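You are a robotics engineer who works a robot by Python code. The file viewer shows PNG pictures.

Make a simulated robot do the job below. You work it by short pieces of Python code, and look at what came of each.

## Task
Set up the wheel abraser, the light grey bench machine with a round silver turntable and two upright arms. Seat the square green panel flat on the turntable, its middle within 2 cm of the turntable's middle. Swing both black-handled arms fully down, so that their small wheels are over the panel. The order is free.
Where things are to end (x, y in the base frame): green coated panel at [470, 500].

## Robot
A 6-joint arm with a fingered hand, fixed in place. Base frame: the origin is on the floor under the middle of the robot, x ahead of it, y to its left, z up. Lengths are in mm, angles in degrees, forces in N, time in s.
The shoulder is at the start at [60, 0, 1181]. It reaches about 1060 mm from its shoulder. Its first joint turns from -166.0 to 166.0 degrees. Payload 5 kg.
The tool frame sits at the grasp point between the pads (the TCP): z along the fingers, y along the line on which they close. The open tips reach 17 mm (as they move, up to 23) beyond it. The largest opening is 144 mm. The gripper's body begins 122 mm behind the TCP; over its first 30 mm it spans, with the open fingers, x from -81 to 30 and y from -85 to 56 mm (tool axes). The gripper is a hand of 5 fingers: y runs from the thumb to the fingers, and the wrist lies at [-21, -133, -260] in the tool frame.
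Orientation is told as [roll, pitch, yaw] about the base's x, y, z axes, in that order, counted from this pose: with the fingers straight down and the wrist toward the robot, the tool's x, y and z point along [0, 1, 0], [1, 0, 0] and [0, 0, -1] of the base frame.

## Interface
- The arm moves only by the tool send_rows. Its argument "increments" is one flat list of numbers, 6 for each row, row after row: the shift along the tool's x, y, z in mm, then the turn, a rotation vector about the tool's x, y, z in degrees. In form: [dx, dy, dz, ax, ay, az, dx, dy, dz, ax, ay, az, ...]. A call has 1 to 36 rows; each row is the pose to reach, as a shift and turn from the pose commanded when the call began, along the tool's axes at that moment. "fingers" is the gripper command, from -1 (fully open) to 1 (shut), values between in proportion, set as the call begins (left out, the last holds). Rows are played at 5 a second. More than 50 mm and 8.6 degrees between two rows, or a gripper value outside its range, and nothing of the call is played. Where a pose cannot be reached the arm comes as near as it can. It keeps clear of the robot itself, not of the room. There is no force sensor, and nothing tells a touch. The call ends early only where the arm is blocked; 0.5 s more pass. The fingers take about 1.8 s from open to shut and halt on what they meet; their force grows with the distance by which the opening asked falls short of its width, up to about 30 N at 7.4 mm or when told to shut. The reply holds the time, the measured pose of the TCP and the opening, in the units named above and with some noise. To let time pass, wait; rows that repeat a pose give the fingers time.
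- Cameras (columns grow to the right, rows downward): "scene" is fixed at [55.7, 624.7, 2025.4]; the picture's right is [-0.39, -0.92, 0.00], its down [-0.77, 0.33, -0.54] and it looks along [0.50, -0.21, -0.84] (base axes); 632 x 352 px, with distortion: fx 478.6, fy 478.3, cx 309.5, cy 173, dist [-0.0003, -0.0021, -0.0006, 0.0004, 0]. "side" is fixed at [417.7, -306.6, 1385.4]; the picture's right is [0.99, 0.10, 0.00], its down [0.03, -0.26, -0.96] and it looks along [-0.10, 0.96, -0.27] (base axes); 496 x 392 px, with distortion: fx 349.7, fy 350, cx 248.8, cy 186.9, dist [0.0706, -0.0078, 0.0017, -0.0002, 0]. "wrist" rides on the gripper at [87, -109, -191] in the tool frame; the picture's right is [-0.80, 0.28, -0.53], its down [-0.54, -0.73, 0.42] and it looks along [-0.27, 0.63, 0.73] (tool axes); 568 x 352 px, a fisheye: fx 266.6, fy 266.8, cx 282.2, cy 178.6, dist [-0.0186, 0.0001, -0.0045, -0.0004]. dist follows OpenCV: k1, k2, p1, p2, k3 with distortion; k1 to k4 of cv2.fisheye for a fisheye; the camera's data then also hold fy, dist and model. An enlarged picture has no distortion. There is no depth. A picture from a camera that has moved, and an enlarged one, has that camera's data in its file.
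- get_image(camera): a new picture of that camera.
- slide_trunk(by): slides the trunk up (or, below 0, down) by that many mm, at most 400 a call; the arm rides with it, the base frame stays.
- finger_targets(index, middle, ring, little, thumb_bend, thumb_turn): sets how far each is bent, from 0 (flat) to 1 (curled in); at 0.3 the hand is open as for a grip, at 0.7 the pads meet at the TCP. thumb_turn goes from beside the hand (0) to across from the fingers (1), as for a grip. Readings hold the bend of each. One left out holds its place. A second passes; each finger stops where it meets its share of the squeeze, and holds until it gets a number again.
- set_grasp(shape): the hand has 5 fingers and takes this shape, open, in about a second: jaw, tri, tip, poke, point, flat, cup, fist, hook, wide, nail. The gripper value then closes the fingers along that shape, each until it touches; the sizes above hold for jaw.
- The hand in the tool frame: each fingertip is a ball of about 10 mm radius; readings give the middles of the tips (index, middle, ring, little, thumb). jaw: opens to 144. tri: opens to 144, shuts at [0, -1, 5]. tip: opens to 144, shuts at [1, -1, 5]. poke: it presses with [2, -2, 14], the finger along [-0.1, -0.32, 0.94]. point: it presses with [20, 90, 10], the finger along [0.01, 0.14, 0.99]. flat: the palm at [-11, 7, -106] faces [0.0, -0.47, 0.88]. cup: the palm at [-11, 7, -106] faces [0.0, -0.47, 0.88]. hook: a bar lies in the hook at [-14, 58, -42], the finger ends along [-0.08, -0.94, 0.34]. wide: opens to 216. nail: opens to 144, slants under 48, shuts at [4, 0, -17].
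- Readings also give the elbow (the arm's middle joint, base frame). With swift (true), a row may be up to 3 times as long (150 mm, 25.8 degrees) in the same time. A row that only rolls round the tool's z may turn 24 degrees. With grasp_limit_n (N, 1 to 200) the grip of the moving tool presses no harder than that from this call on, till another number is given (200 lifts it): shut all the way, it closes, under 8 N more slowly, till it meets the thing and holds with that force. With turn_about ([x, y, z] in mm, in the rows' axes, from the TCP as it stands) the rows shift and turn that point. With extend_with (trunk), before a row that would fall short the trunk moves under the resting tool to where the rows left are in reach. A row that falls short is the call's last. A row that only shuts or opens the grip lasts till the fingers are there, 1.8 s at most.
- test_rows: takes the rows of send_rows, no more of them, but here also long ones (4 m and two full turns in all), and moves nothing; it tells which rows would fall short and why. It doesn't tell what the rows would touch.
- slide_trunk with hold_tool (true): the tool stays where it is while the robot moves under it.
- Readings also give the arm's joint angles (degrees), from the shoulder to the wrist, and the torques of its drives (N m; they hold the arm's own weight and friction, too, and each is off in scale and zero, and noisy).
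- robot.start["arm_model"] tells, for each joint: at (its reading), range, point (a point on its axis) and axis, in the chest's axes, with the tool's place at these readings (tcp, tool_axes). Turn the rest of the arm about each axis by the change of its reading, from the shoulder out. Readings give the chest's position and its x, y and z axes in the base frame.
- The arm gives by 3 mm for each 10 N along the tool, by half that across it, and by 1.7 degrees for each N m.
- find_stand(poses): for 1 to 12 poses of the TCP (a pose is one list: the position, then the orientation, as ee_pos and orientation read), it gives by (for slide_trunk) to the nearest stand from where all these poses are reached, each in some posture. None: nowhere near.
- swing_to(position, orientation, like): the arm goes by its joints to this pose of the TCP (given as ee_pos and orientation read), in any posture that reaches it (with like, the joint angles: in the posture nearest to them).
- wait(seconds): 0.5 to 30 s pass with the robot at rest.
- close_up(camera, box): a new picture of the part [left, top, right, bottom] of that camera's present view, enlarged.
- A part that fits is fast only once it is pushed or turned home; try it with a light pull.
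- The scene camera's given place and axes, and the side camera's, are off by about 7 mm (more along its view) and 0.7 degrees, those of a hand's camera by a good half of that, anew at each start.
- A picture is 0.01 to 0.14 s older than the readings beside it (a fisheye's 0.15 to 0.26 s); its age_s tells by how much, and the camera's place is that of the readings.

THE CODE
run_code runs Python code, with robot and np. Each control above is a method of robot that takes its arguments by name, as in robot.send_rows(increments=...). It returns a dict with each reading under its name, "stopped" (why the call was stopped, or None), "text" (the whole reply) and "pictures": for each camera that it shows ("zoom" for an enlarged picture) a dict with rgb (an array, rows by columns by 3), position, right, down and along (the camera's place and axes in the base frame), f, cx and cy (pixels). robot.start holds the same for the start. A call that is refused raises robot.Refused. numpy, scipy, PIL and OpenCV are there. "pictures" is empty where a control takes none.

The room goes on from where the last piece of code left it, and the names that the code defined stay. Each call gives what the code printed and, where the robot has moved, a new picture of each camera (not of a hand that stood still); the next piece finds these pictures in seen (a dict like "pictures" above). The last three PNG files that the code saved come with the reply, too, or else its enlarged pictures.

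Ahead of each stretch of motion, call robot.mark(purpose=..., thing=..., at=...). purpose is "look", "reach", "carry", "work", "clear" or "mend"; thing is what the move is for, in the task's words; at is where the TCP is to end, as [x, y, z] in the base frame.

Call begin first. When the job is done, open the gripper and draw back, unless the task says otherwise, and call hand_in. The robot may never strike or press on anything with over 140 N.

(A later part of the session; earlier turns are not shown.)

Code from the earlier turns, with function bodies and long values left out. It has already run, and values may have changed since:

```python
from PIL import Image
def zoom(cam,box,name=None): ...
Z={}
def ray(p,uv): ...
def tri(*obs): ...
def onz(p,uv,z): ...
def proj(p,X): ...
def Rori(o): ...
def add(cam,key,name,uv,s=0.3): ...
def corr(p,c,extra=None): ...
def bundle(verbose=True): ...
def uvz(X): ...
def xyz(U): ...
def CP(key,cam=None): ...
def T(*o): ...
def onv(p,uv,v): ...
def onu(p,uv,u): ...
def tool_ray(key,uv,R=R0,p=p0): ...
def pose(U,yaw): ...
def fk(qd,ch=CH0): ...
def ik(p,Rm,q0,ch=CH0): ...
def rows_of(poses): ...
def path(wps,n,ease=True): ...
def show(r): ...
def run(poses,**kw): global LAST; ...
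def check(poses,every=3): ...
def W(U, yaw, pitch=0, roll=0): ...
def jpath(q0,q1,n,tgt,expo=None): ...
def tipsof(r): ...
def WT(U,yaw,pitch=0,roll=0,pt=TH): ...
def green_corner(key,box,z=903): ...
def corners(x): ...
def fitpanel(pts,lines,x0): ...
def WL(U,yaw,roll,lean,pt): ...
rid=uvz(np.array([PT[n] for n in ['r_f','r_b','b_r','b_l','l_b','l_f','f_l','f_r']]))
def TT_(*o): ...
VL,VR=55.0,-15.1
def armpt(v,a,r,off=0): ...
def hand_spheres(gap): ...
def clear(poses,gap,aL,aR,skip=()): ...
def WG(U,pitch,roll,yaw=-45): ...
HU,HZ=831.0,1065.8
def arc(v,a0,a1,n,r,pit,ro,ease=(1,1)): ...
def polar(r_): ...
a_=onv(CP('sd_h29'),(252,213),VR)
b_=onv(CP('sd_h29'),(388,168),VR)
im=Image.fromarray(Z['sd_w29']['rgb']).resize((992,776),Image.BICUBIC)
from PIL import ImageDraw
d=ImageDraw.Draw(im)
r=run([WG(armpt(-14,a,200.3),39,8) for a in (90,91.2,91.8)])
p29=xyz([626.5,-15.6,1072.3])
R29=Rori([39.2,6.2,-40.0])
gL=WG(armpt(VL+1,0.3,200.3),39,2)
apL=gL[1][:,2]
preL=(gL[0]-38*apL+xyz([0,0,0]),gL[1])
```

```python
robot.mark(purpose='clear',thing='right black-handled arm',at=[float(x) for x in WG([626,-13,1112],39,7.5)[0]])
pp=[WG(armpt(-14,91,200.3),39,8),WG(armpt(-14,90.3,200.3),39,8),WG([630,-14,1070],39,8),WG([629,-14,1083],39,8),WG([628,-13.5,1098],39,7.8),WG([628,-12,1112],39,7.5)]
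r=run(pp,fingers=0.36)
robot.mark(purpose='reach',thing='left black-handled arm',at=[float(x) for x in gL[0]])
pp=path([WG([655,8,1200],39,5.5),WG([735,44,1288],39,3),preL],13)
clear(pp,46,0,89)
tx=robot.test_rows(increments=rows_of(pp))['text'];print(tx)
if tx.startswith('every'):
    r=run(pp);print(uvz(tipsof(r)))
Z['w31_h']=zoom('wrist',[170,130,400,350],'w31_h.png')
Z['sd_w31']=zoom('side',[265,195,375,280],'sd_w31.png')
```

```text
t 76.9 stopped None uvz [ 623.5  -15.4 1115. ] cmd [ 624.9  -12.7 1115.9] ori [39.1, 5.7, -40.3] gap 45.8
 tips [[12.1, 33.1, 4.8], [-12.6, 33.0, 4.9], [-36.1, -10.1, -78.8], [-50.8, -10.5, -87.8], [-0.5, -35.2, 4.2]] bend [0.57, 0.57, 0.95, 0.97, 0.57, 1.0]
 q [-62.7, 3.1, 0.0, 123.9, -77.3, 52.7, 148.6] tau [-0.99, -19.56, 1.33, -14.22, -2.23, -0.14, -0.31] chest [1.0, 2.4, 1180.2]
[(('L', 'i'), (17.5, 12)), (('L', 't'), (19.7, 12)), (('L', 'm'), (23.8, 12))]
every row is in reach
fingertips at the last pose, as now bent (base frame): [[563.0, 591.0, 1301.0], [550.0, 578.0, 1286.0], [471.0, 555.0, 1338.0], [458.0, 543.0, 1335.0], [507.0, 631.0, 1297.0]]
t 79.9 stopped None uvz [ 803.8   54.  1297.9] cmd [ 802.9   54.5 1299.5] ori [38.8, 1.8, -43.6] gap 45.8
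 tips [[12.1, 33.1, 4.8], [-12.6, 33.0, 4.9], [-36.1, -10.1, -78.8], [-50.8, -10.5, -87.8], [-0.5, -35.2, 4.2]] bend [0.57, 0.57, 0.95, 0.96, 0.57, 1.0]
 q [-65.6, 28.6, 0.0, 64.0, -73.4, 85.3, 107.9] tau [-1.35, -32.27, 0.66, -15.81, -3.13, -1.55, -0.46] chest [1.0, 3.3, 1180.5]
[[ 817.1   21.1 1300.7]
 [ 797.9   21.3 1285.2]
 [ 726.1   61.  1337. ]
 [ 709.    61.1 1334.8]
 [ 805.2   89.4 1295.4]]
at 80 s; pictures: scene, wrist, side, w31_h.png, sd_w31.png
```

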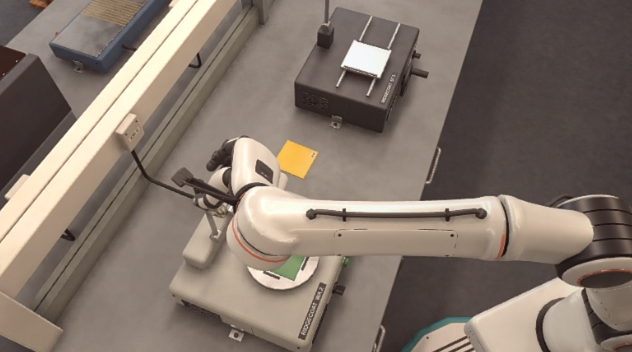

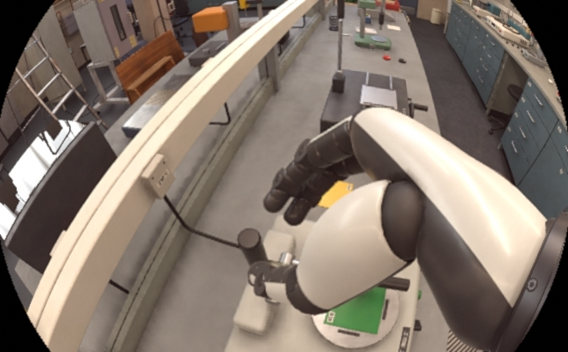

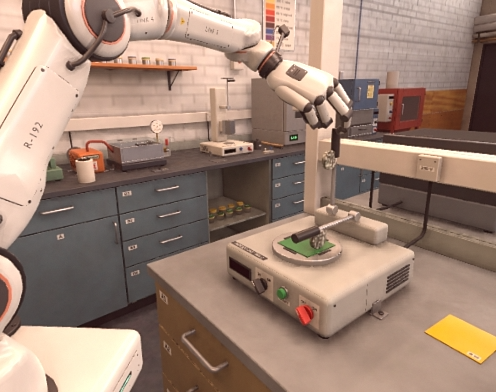

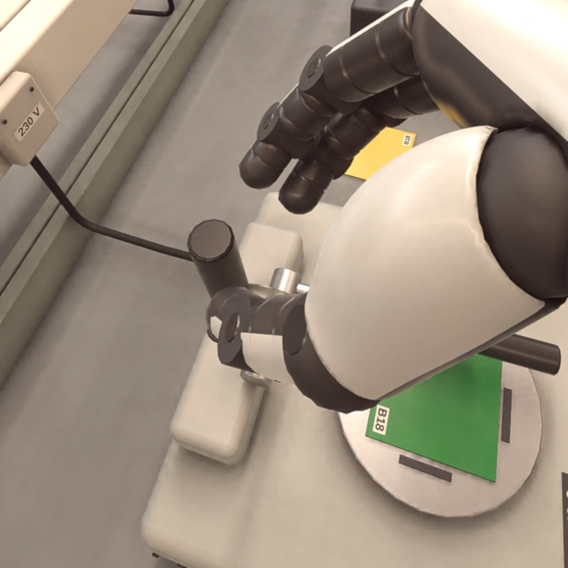

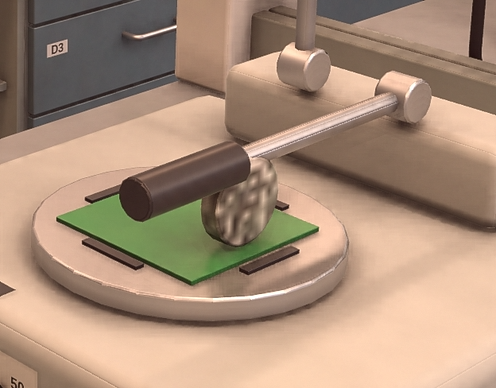

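```python
print('L top',uvz(onz(CP('w31_h'),(211,241),1286.4)),'R end',onv(CP('sd_w31'),(135,199),VR))
r=run(path([gL],5));print(uvz(tipsof(r)))
r=run([gL]*3,fingers=0.9,grasp_limit_n=10);print(uvz(tipsof(r)))
Z['w32_h']=zoom('wrist',[210,150,340,320],'w32_h.png')
```

```text
L top [ 833.7   56.6 1286.4] R end [ 611.   -15.1 1066.5]
t 81.2 stopped None uvz [ 826.1   54.4 1268.8] cmd [ 826.8   55.8 1270. ] ori [39.0, 1.8, -43.5] gap 45.8
 tips [[12.1, 33.1, 4.8], [-12.6, 33.0, 4.9], [-36.1, -10.1, -78.8], [-50.8, -10.5, -87.8], [-0.5, -35.2, 4.2]] bend [0.57, 0.57, 0.95, 0.96, 0.57, 1.0]
 q [-65.1, 32.7, 0.0, 62.0, -73.0, 82.9, 110.2] tau [-1.21, -33.56, 0.95, -16.43, -3.04, -1.5, -0.36] chest [0.9, 3.4, 1180.6]
[[ 839.4   21.5 1271.6]
 [ 820.3   21.6 1256. ]
 [ 748.3   61.2 1307.6]
 [ 731.2   61.2 1305.4]
 [ 827.4   89.7 1266.3]]
t 82.9 stopped None uvz [ 826.2   55.  1268.8] cmd [ 826.8   55.8 1270. ] ori [39.0, 1.8, -43.5] gap 18.1
 tips [[12.2, 17.8, 5.6], [-13.2, 16.9, 5.2], [-34.6, -8.5, -90.2], [-53.0, -9.4, -98.0], [-0.3, -19.3, 3.8]] bend [0.66, 0.66, 1.0, 1.0, 0.65, 1.0]
 q [-65.1, 32.8, 0.0, 61.8, -73.1, 83.0, 110.1] tau [-0.54, -33.08, 0.76, -16.88, -3.38, -1.62, -0.3] chest [0.8, 3.4, 1180.6]
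[[ 839.7   37.5 1271.6]
 [ 819.6   38.3 1255.9]
 [ 742.4   59.8 1317.4]
 [ 723.1   60.4 1311.9]
 [ 827.8   74.5 1266.3]]
at 83 s; pictures: scene, wrist, side, w32_h.png
```

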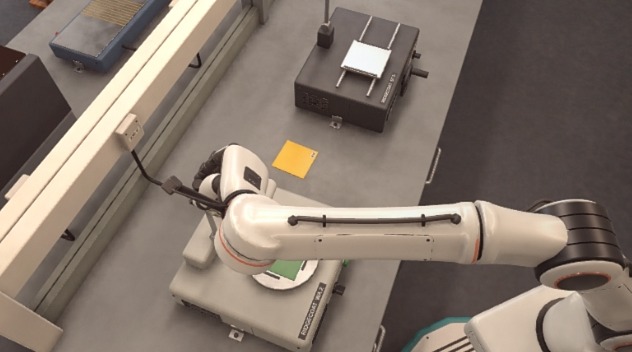

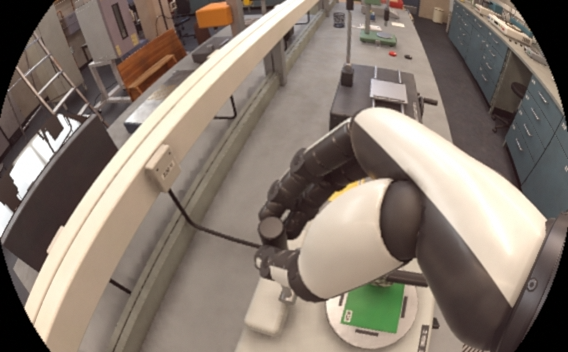

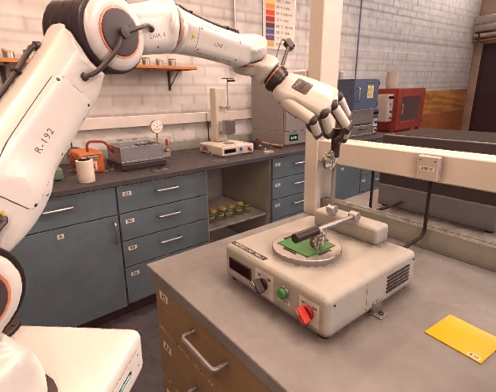

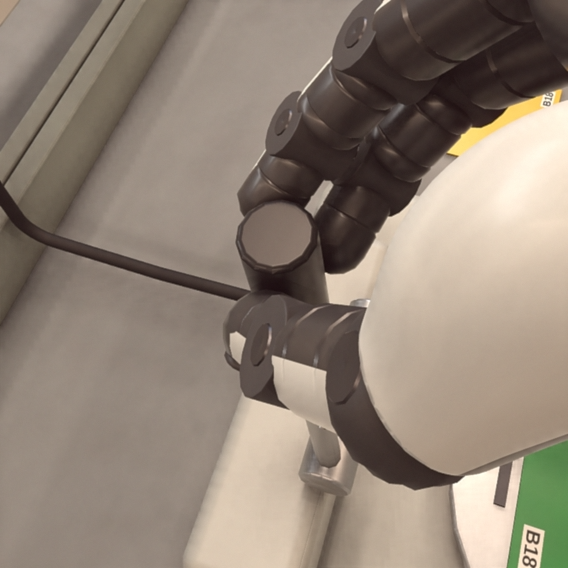

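```python
pp=arc(56,0.3,91,19,200.3,39,lambda a:2-7*a/91)
tx=robot.test_rows(increments=rows_of(pp))['text'];print(tx)
robot.mark(purpose='work',thing='left black-handled arm',at=[float(x) for x in pp[-1][0]])
if tx.startswith('every'):
    r=run(pp);print(polar(r))
Z['w33_h']=zoom('wrist',[150,140,350,330],'w33_h.png')
Z['sd_h33']=zoom('side',[265,185,375,275],'sd_h33.png')
Z['sc_h33']=zoom('scene',[200,190,340,310],'sc_h33.png')
```

```text
every row is in reach
fingertips at the last pose, as now bent (base frame): [[426.0, 478.0, 1070.0], [412.0, 465.0, 1054.0], [335.0, 435.0, 1112.0], [321.0, 423.0, 1108.0], [395.0, 498.0, 1061.0]]
t 87.1 stopped None uvz [ 626.5   56.1 1066.3] cmd [ 627.6   56.4 1066.2] ori [39.2, -3.8, -47.9] gap 16.4
 tips [[12.2, 17.8, 5.6], [-13.2, 15.9, 5.7], [-36.4, -5.8, -92.2], [-52.9, -8.7, -99.3], [-0.3, -19.3, 3.8]] bend [0.66, 0.66, 1.0, 1.0, 0.65, 1.0]
 q [-76.5, 19.6, 0.0, 114.0, -86.0, 75.5, 156.0] tau [0.32, -23.95, 0.86, -13.03, -2.83, 0.5, -0.41] chest [0.6, 2.0, 1180.7]
(np.float64(91.0), np.float64(201.4), np.float64(55.7))
at 87 s; pictures: scene, wrist, side, w33_h.png, sd_h33.png, sc_h33.png
```

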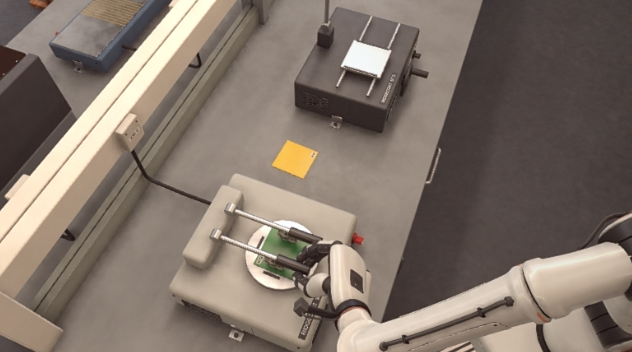

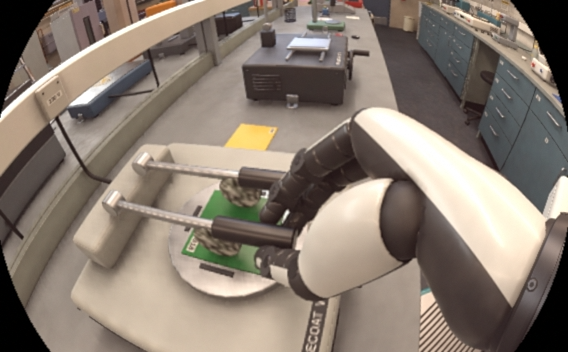

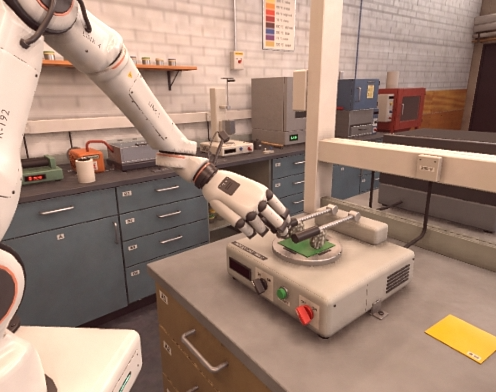

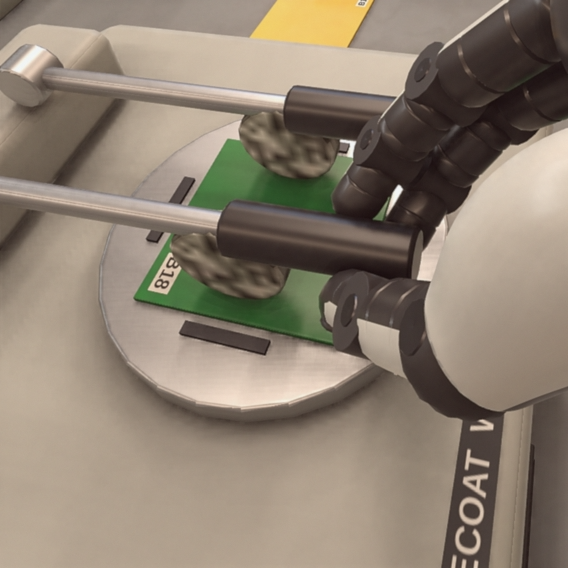

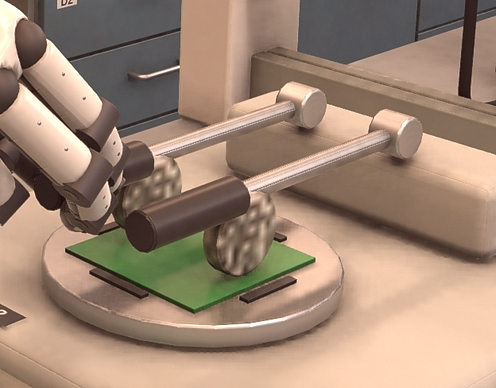

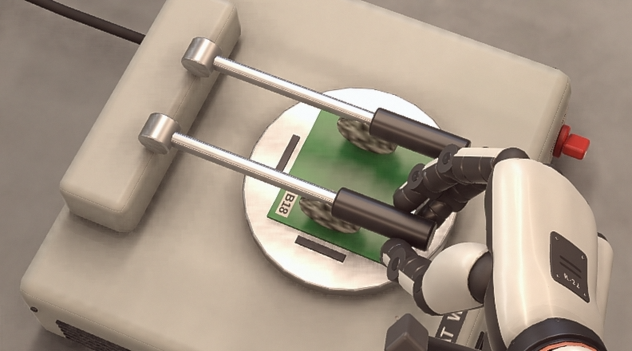

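```python
print('L',onv(CP('sd_h33'),(153,151.5),VL),onv(CP('sd_h33'),(300,105),VL),'R',onv(CP('sd_h33'),(250,186),VR),onv(CP('sd_h33'),(395,135),VR))
print('wrist L',onv(CP('w33_h'),(217,222),VL+1),onv(CP('w33_h'),(0,189),VL+1),'R',onv(CP('w33_h'),(284,105),VR+1),onv(CP('w33_h'),(50,79),VR+1))
```

```text
L [ 694.9   55.  1068.9] [ 829.9   55.  1066.8] R [ 697.2  -15.1 1068.5] [ 830.8  -15.1 1065.9]
wrist L [ 689.   56. 1071.] [ 790.9   56.  1067.5] R [ 688.4  -14.1 1067.3] [ 817.7  -14.1 1064.8]
at 87 s; pictures: none, as the robot has not moved
```

```python
r=run([WG(armpt(56,a,200.3),39,-5) for a in (91.6,92.0)]);print(polar(r))
end=WG([490,75,1210],25,-2)
robot.mark(purpose='clear',thing='left black-handled arm',at=[float(x) for x in end[0]])
pp=[WG(armpt(56.5,91.4,200.3),39,-5),WG(armpt(57,90.8,200.3),39,-5),WG([629.5,57,1069],39,-5),WG([626,57.5,1082],39,-5),WG([619,58,1099],38.5,-5),WG([611,59,1114],38,-4.8)]
r=run(pp,fingers=0.47)
pp=path([WG([565,65,1165],33,-3.5),end],8)
tx=robot.test_rows(increments=rows_of(pp))['text'];print(tx)
r=run(pp,fingers=-1)
Z['sd_h34']=zoom('side',[265,185,375,275],'sd_h34.png')
Z['sd_c34']=zoom('side',[215,240,345,345],'sd_c34.png')
Z['sc_h34']=zoom('scene',[170,130,390,320],'sc_h34.png')
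```

```text
t 87.6 stopped None uvz [ 626.4   55.7 1065.1] cmd [ 627.7   56.4 1062.7] ori [39.2, -3.7, -47.9] gap 16.5
 tips [[12.2, 17.8, 5.6], [-12.2, 15.7, 4.7], [-36.4, -5.8, -92.2], [-52.9, -8.7, -99.3], [1.6, -18.9, 4.2]] bend [0.66, 0.67, 1.0, 1.0, 0.66, 1.0]
 q [-76.5, 19.8, 0.0, 114.0, -86.1, 75.4, 156.3] tau [-0.14, -21.0, 0.7, -11.23, -2.36, 0.17, -0.52] chest [0.4, 1.7, 1180.9]
(np.float64(91.3), np.float64(201.6), np.float64(55.3))
t 89.3 stopped None uvz [ 607.    58.1 1115.6] cmd [ 607.9   59.4 1117.9] ori [38.1, -3.4, -47.8] gap 39.5
 tips [[12.0, 29.3, 4.7], [-11.7, 30.2, 4.4], [-36.2, -9.6, -79.3], [-51.8, -10.4, -89.3], [-0.6, -29.3, 4.0]] bend [0.6, 0.59, 0.96, 0.97, 0.59, 1.0]
 q [-77.6, 12.9, 0.0, 114.4, -83.5, 79.8, 147.9] tau [-0.65, -21.76, 1.36, -13.2, -2.63, 0.29, -0.4] chest [0.7, 1.9, 1180.7]
every row is in reach
fingertips at the last pose, as now bent (base frame): [[323.0, 385.0, 1215.0], [308.0, 369.0, 1205.0], [238.0, 359.0, 1271.0], [224.0, 347.0, 1272.0], [274.0, 419.0, 1209.0]]
t 92.0 stopped None uvz [ 491.2   71.4 1215.5] cmd [ 487.9   75.2 1214.5] ori [25.3, -1.9, -45.8] gap 135.6
 tips [[12.0, 81.5, 4.8], [-11.9, 81.3, 5.0], [-35.5, -10.0, -79.1], [-51.3, -11.8, -88.0], [0.0, -83.0, 2.8]] bend [0.3, 0.3, 0.95, 0.96, 0.34, 0.97]
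 q [-83.7, -5.2, 0.0, 114.5, -76.0, 101.0, 116.9] tau [-0.72, -15.44, 1.2, -13.8, -2.75, -0.52, -0.39] chest [0.5, 1.5, 1180.8]
at 92 s; pictures: scene, wrist, side, sd_h34.png, sd_c34.png, sc_h34.png
```

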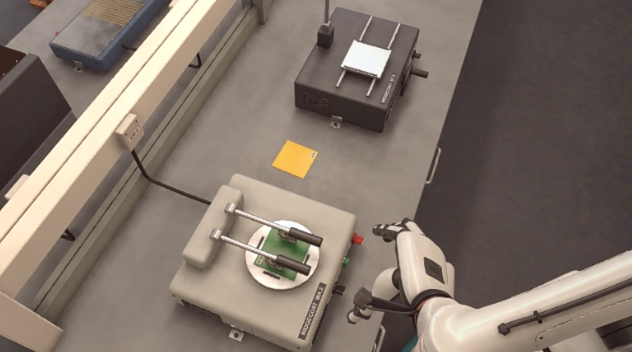

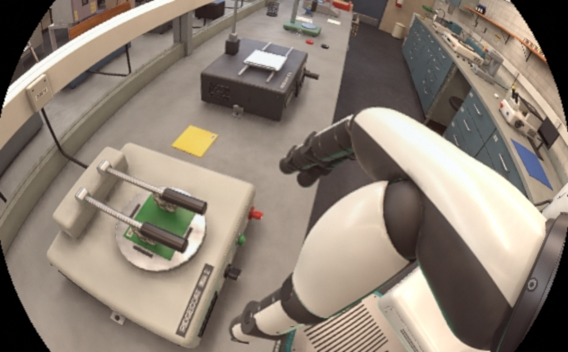

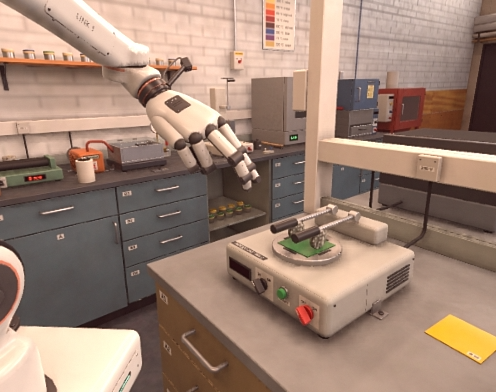

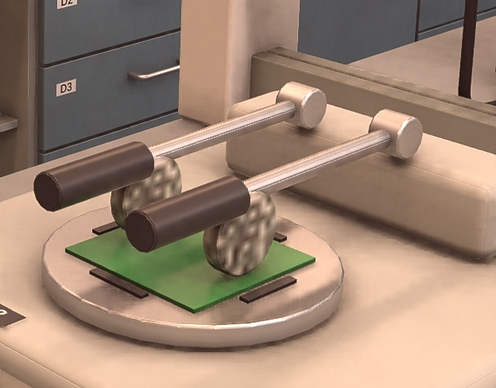

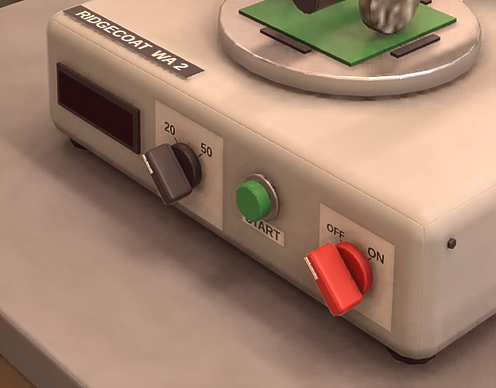

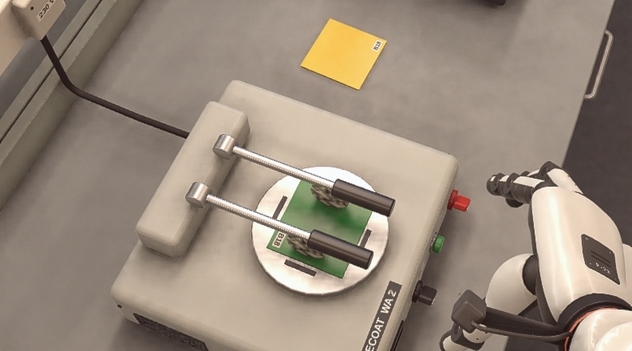

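```python
for nm,uv,v in (('L',(46,191),VL),('R',(141,232),VR)):
    e=onv(CP('sd_h34'),uv,v);print(nm,e,'angle',np.degrees(np.arctan2(HU-e[0],e[2]-HZ)))
cs=[onz(CP('sd_h34'),uv,1018.7) for uv in [(194,309),(66,249),(315,259)]]
print([uvz(c) for c in cs],'centre xy',(cs[1]+cs[2])/2,'turntable',xyz(rid.mean(0)))
```

```text
L [ 610.3   55.  1066.9] angle 89.71443209974068
R [ 611.7  -15.1 1065.8] angle 90.0
[array([ 639.1,  -28.7, 1018.7]), array([ 639.9,   69.5, 1018.7]), array([ 737.2,  -31.3, 1018.7])] centre xy [ 473.4  500.4 1018.7] turntable [ 474.1  503.  1017.7]
at 92 s; pictures: none, as the robot has not moved
```

Request:
hand_in()

```text
Handed in.
```

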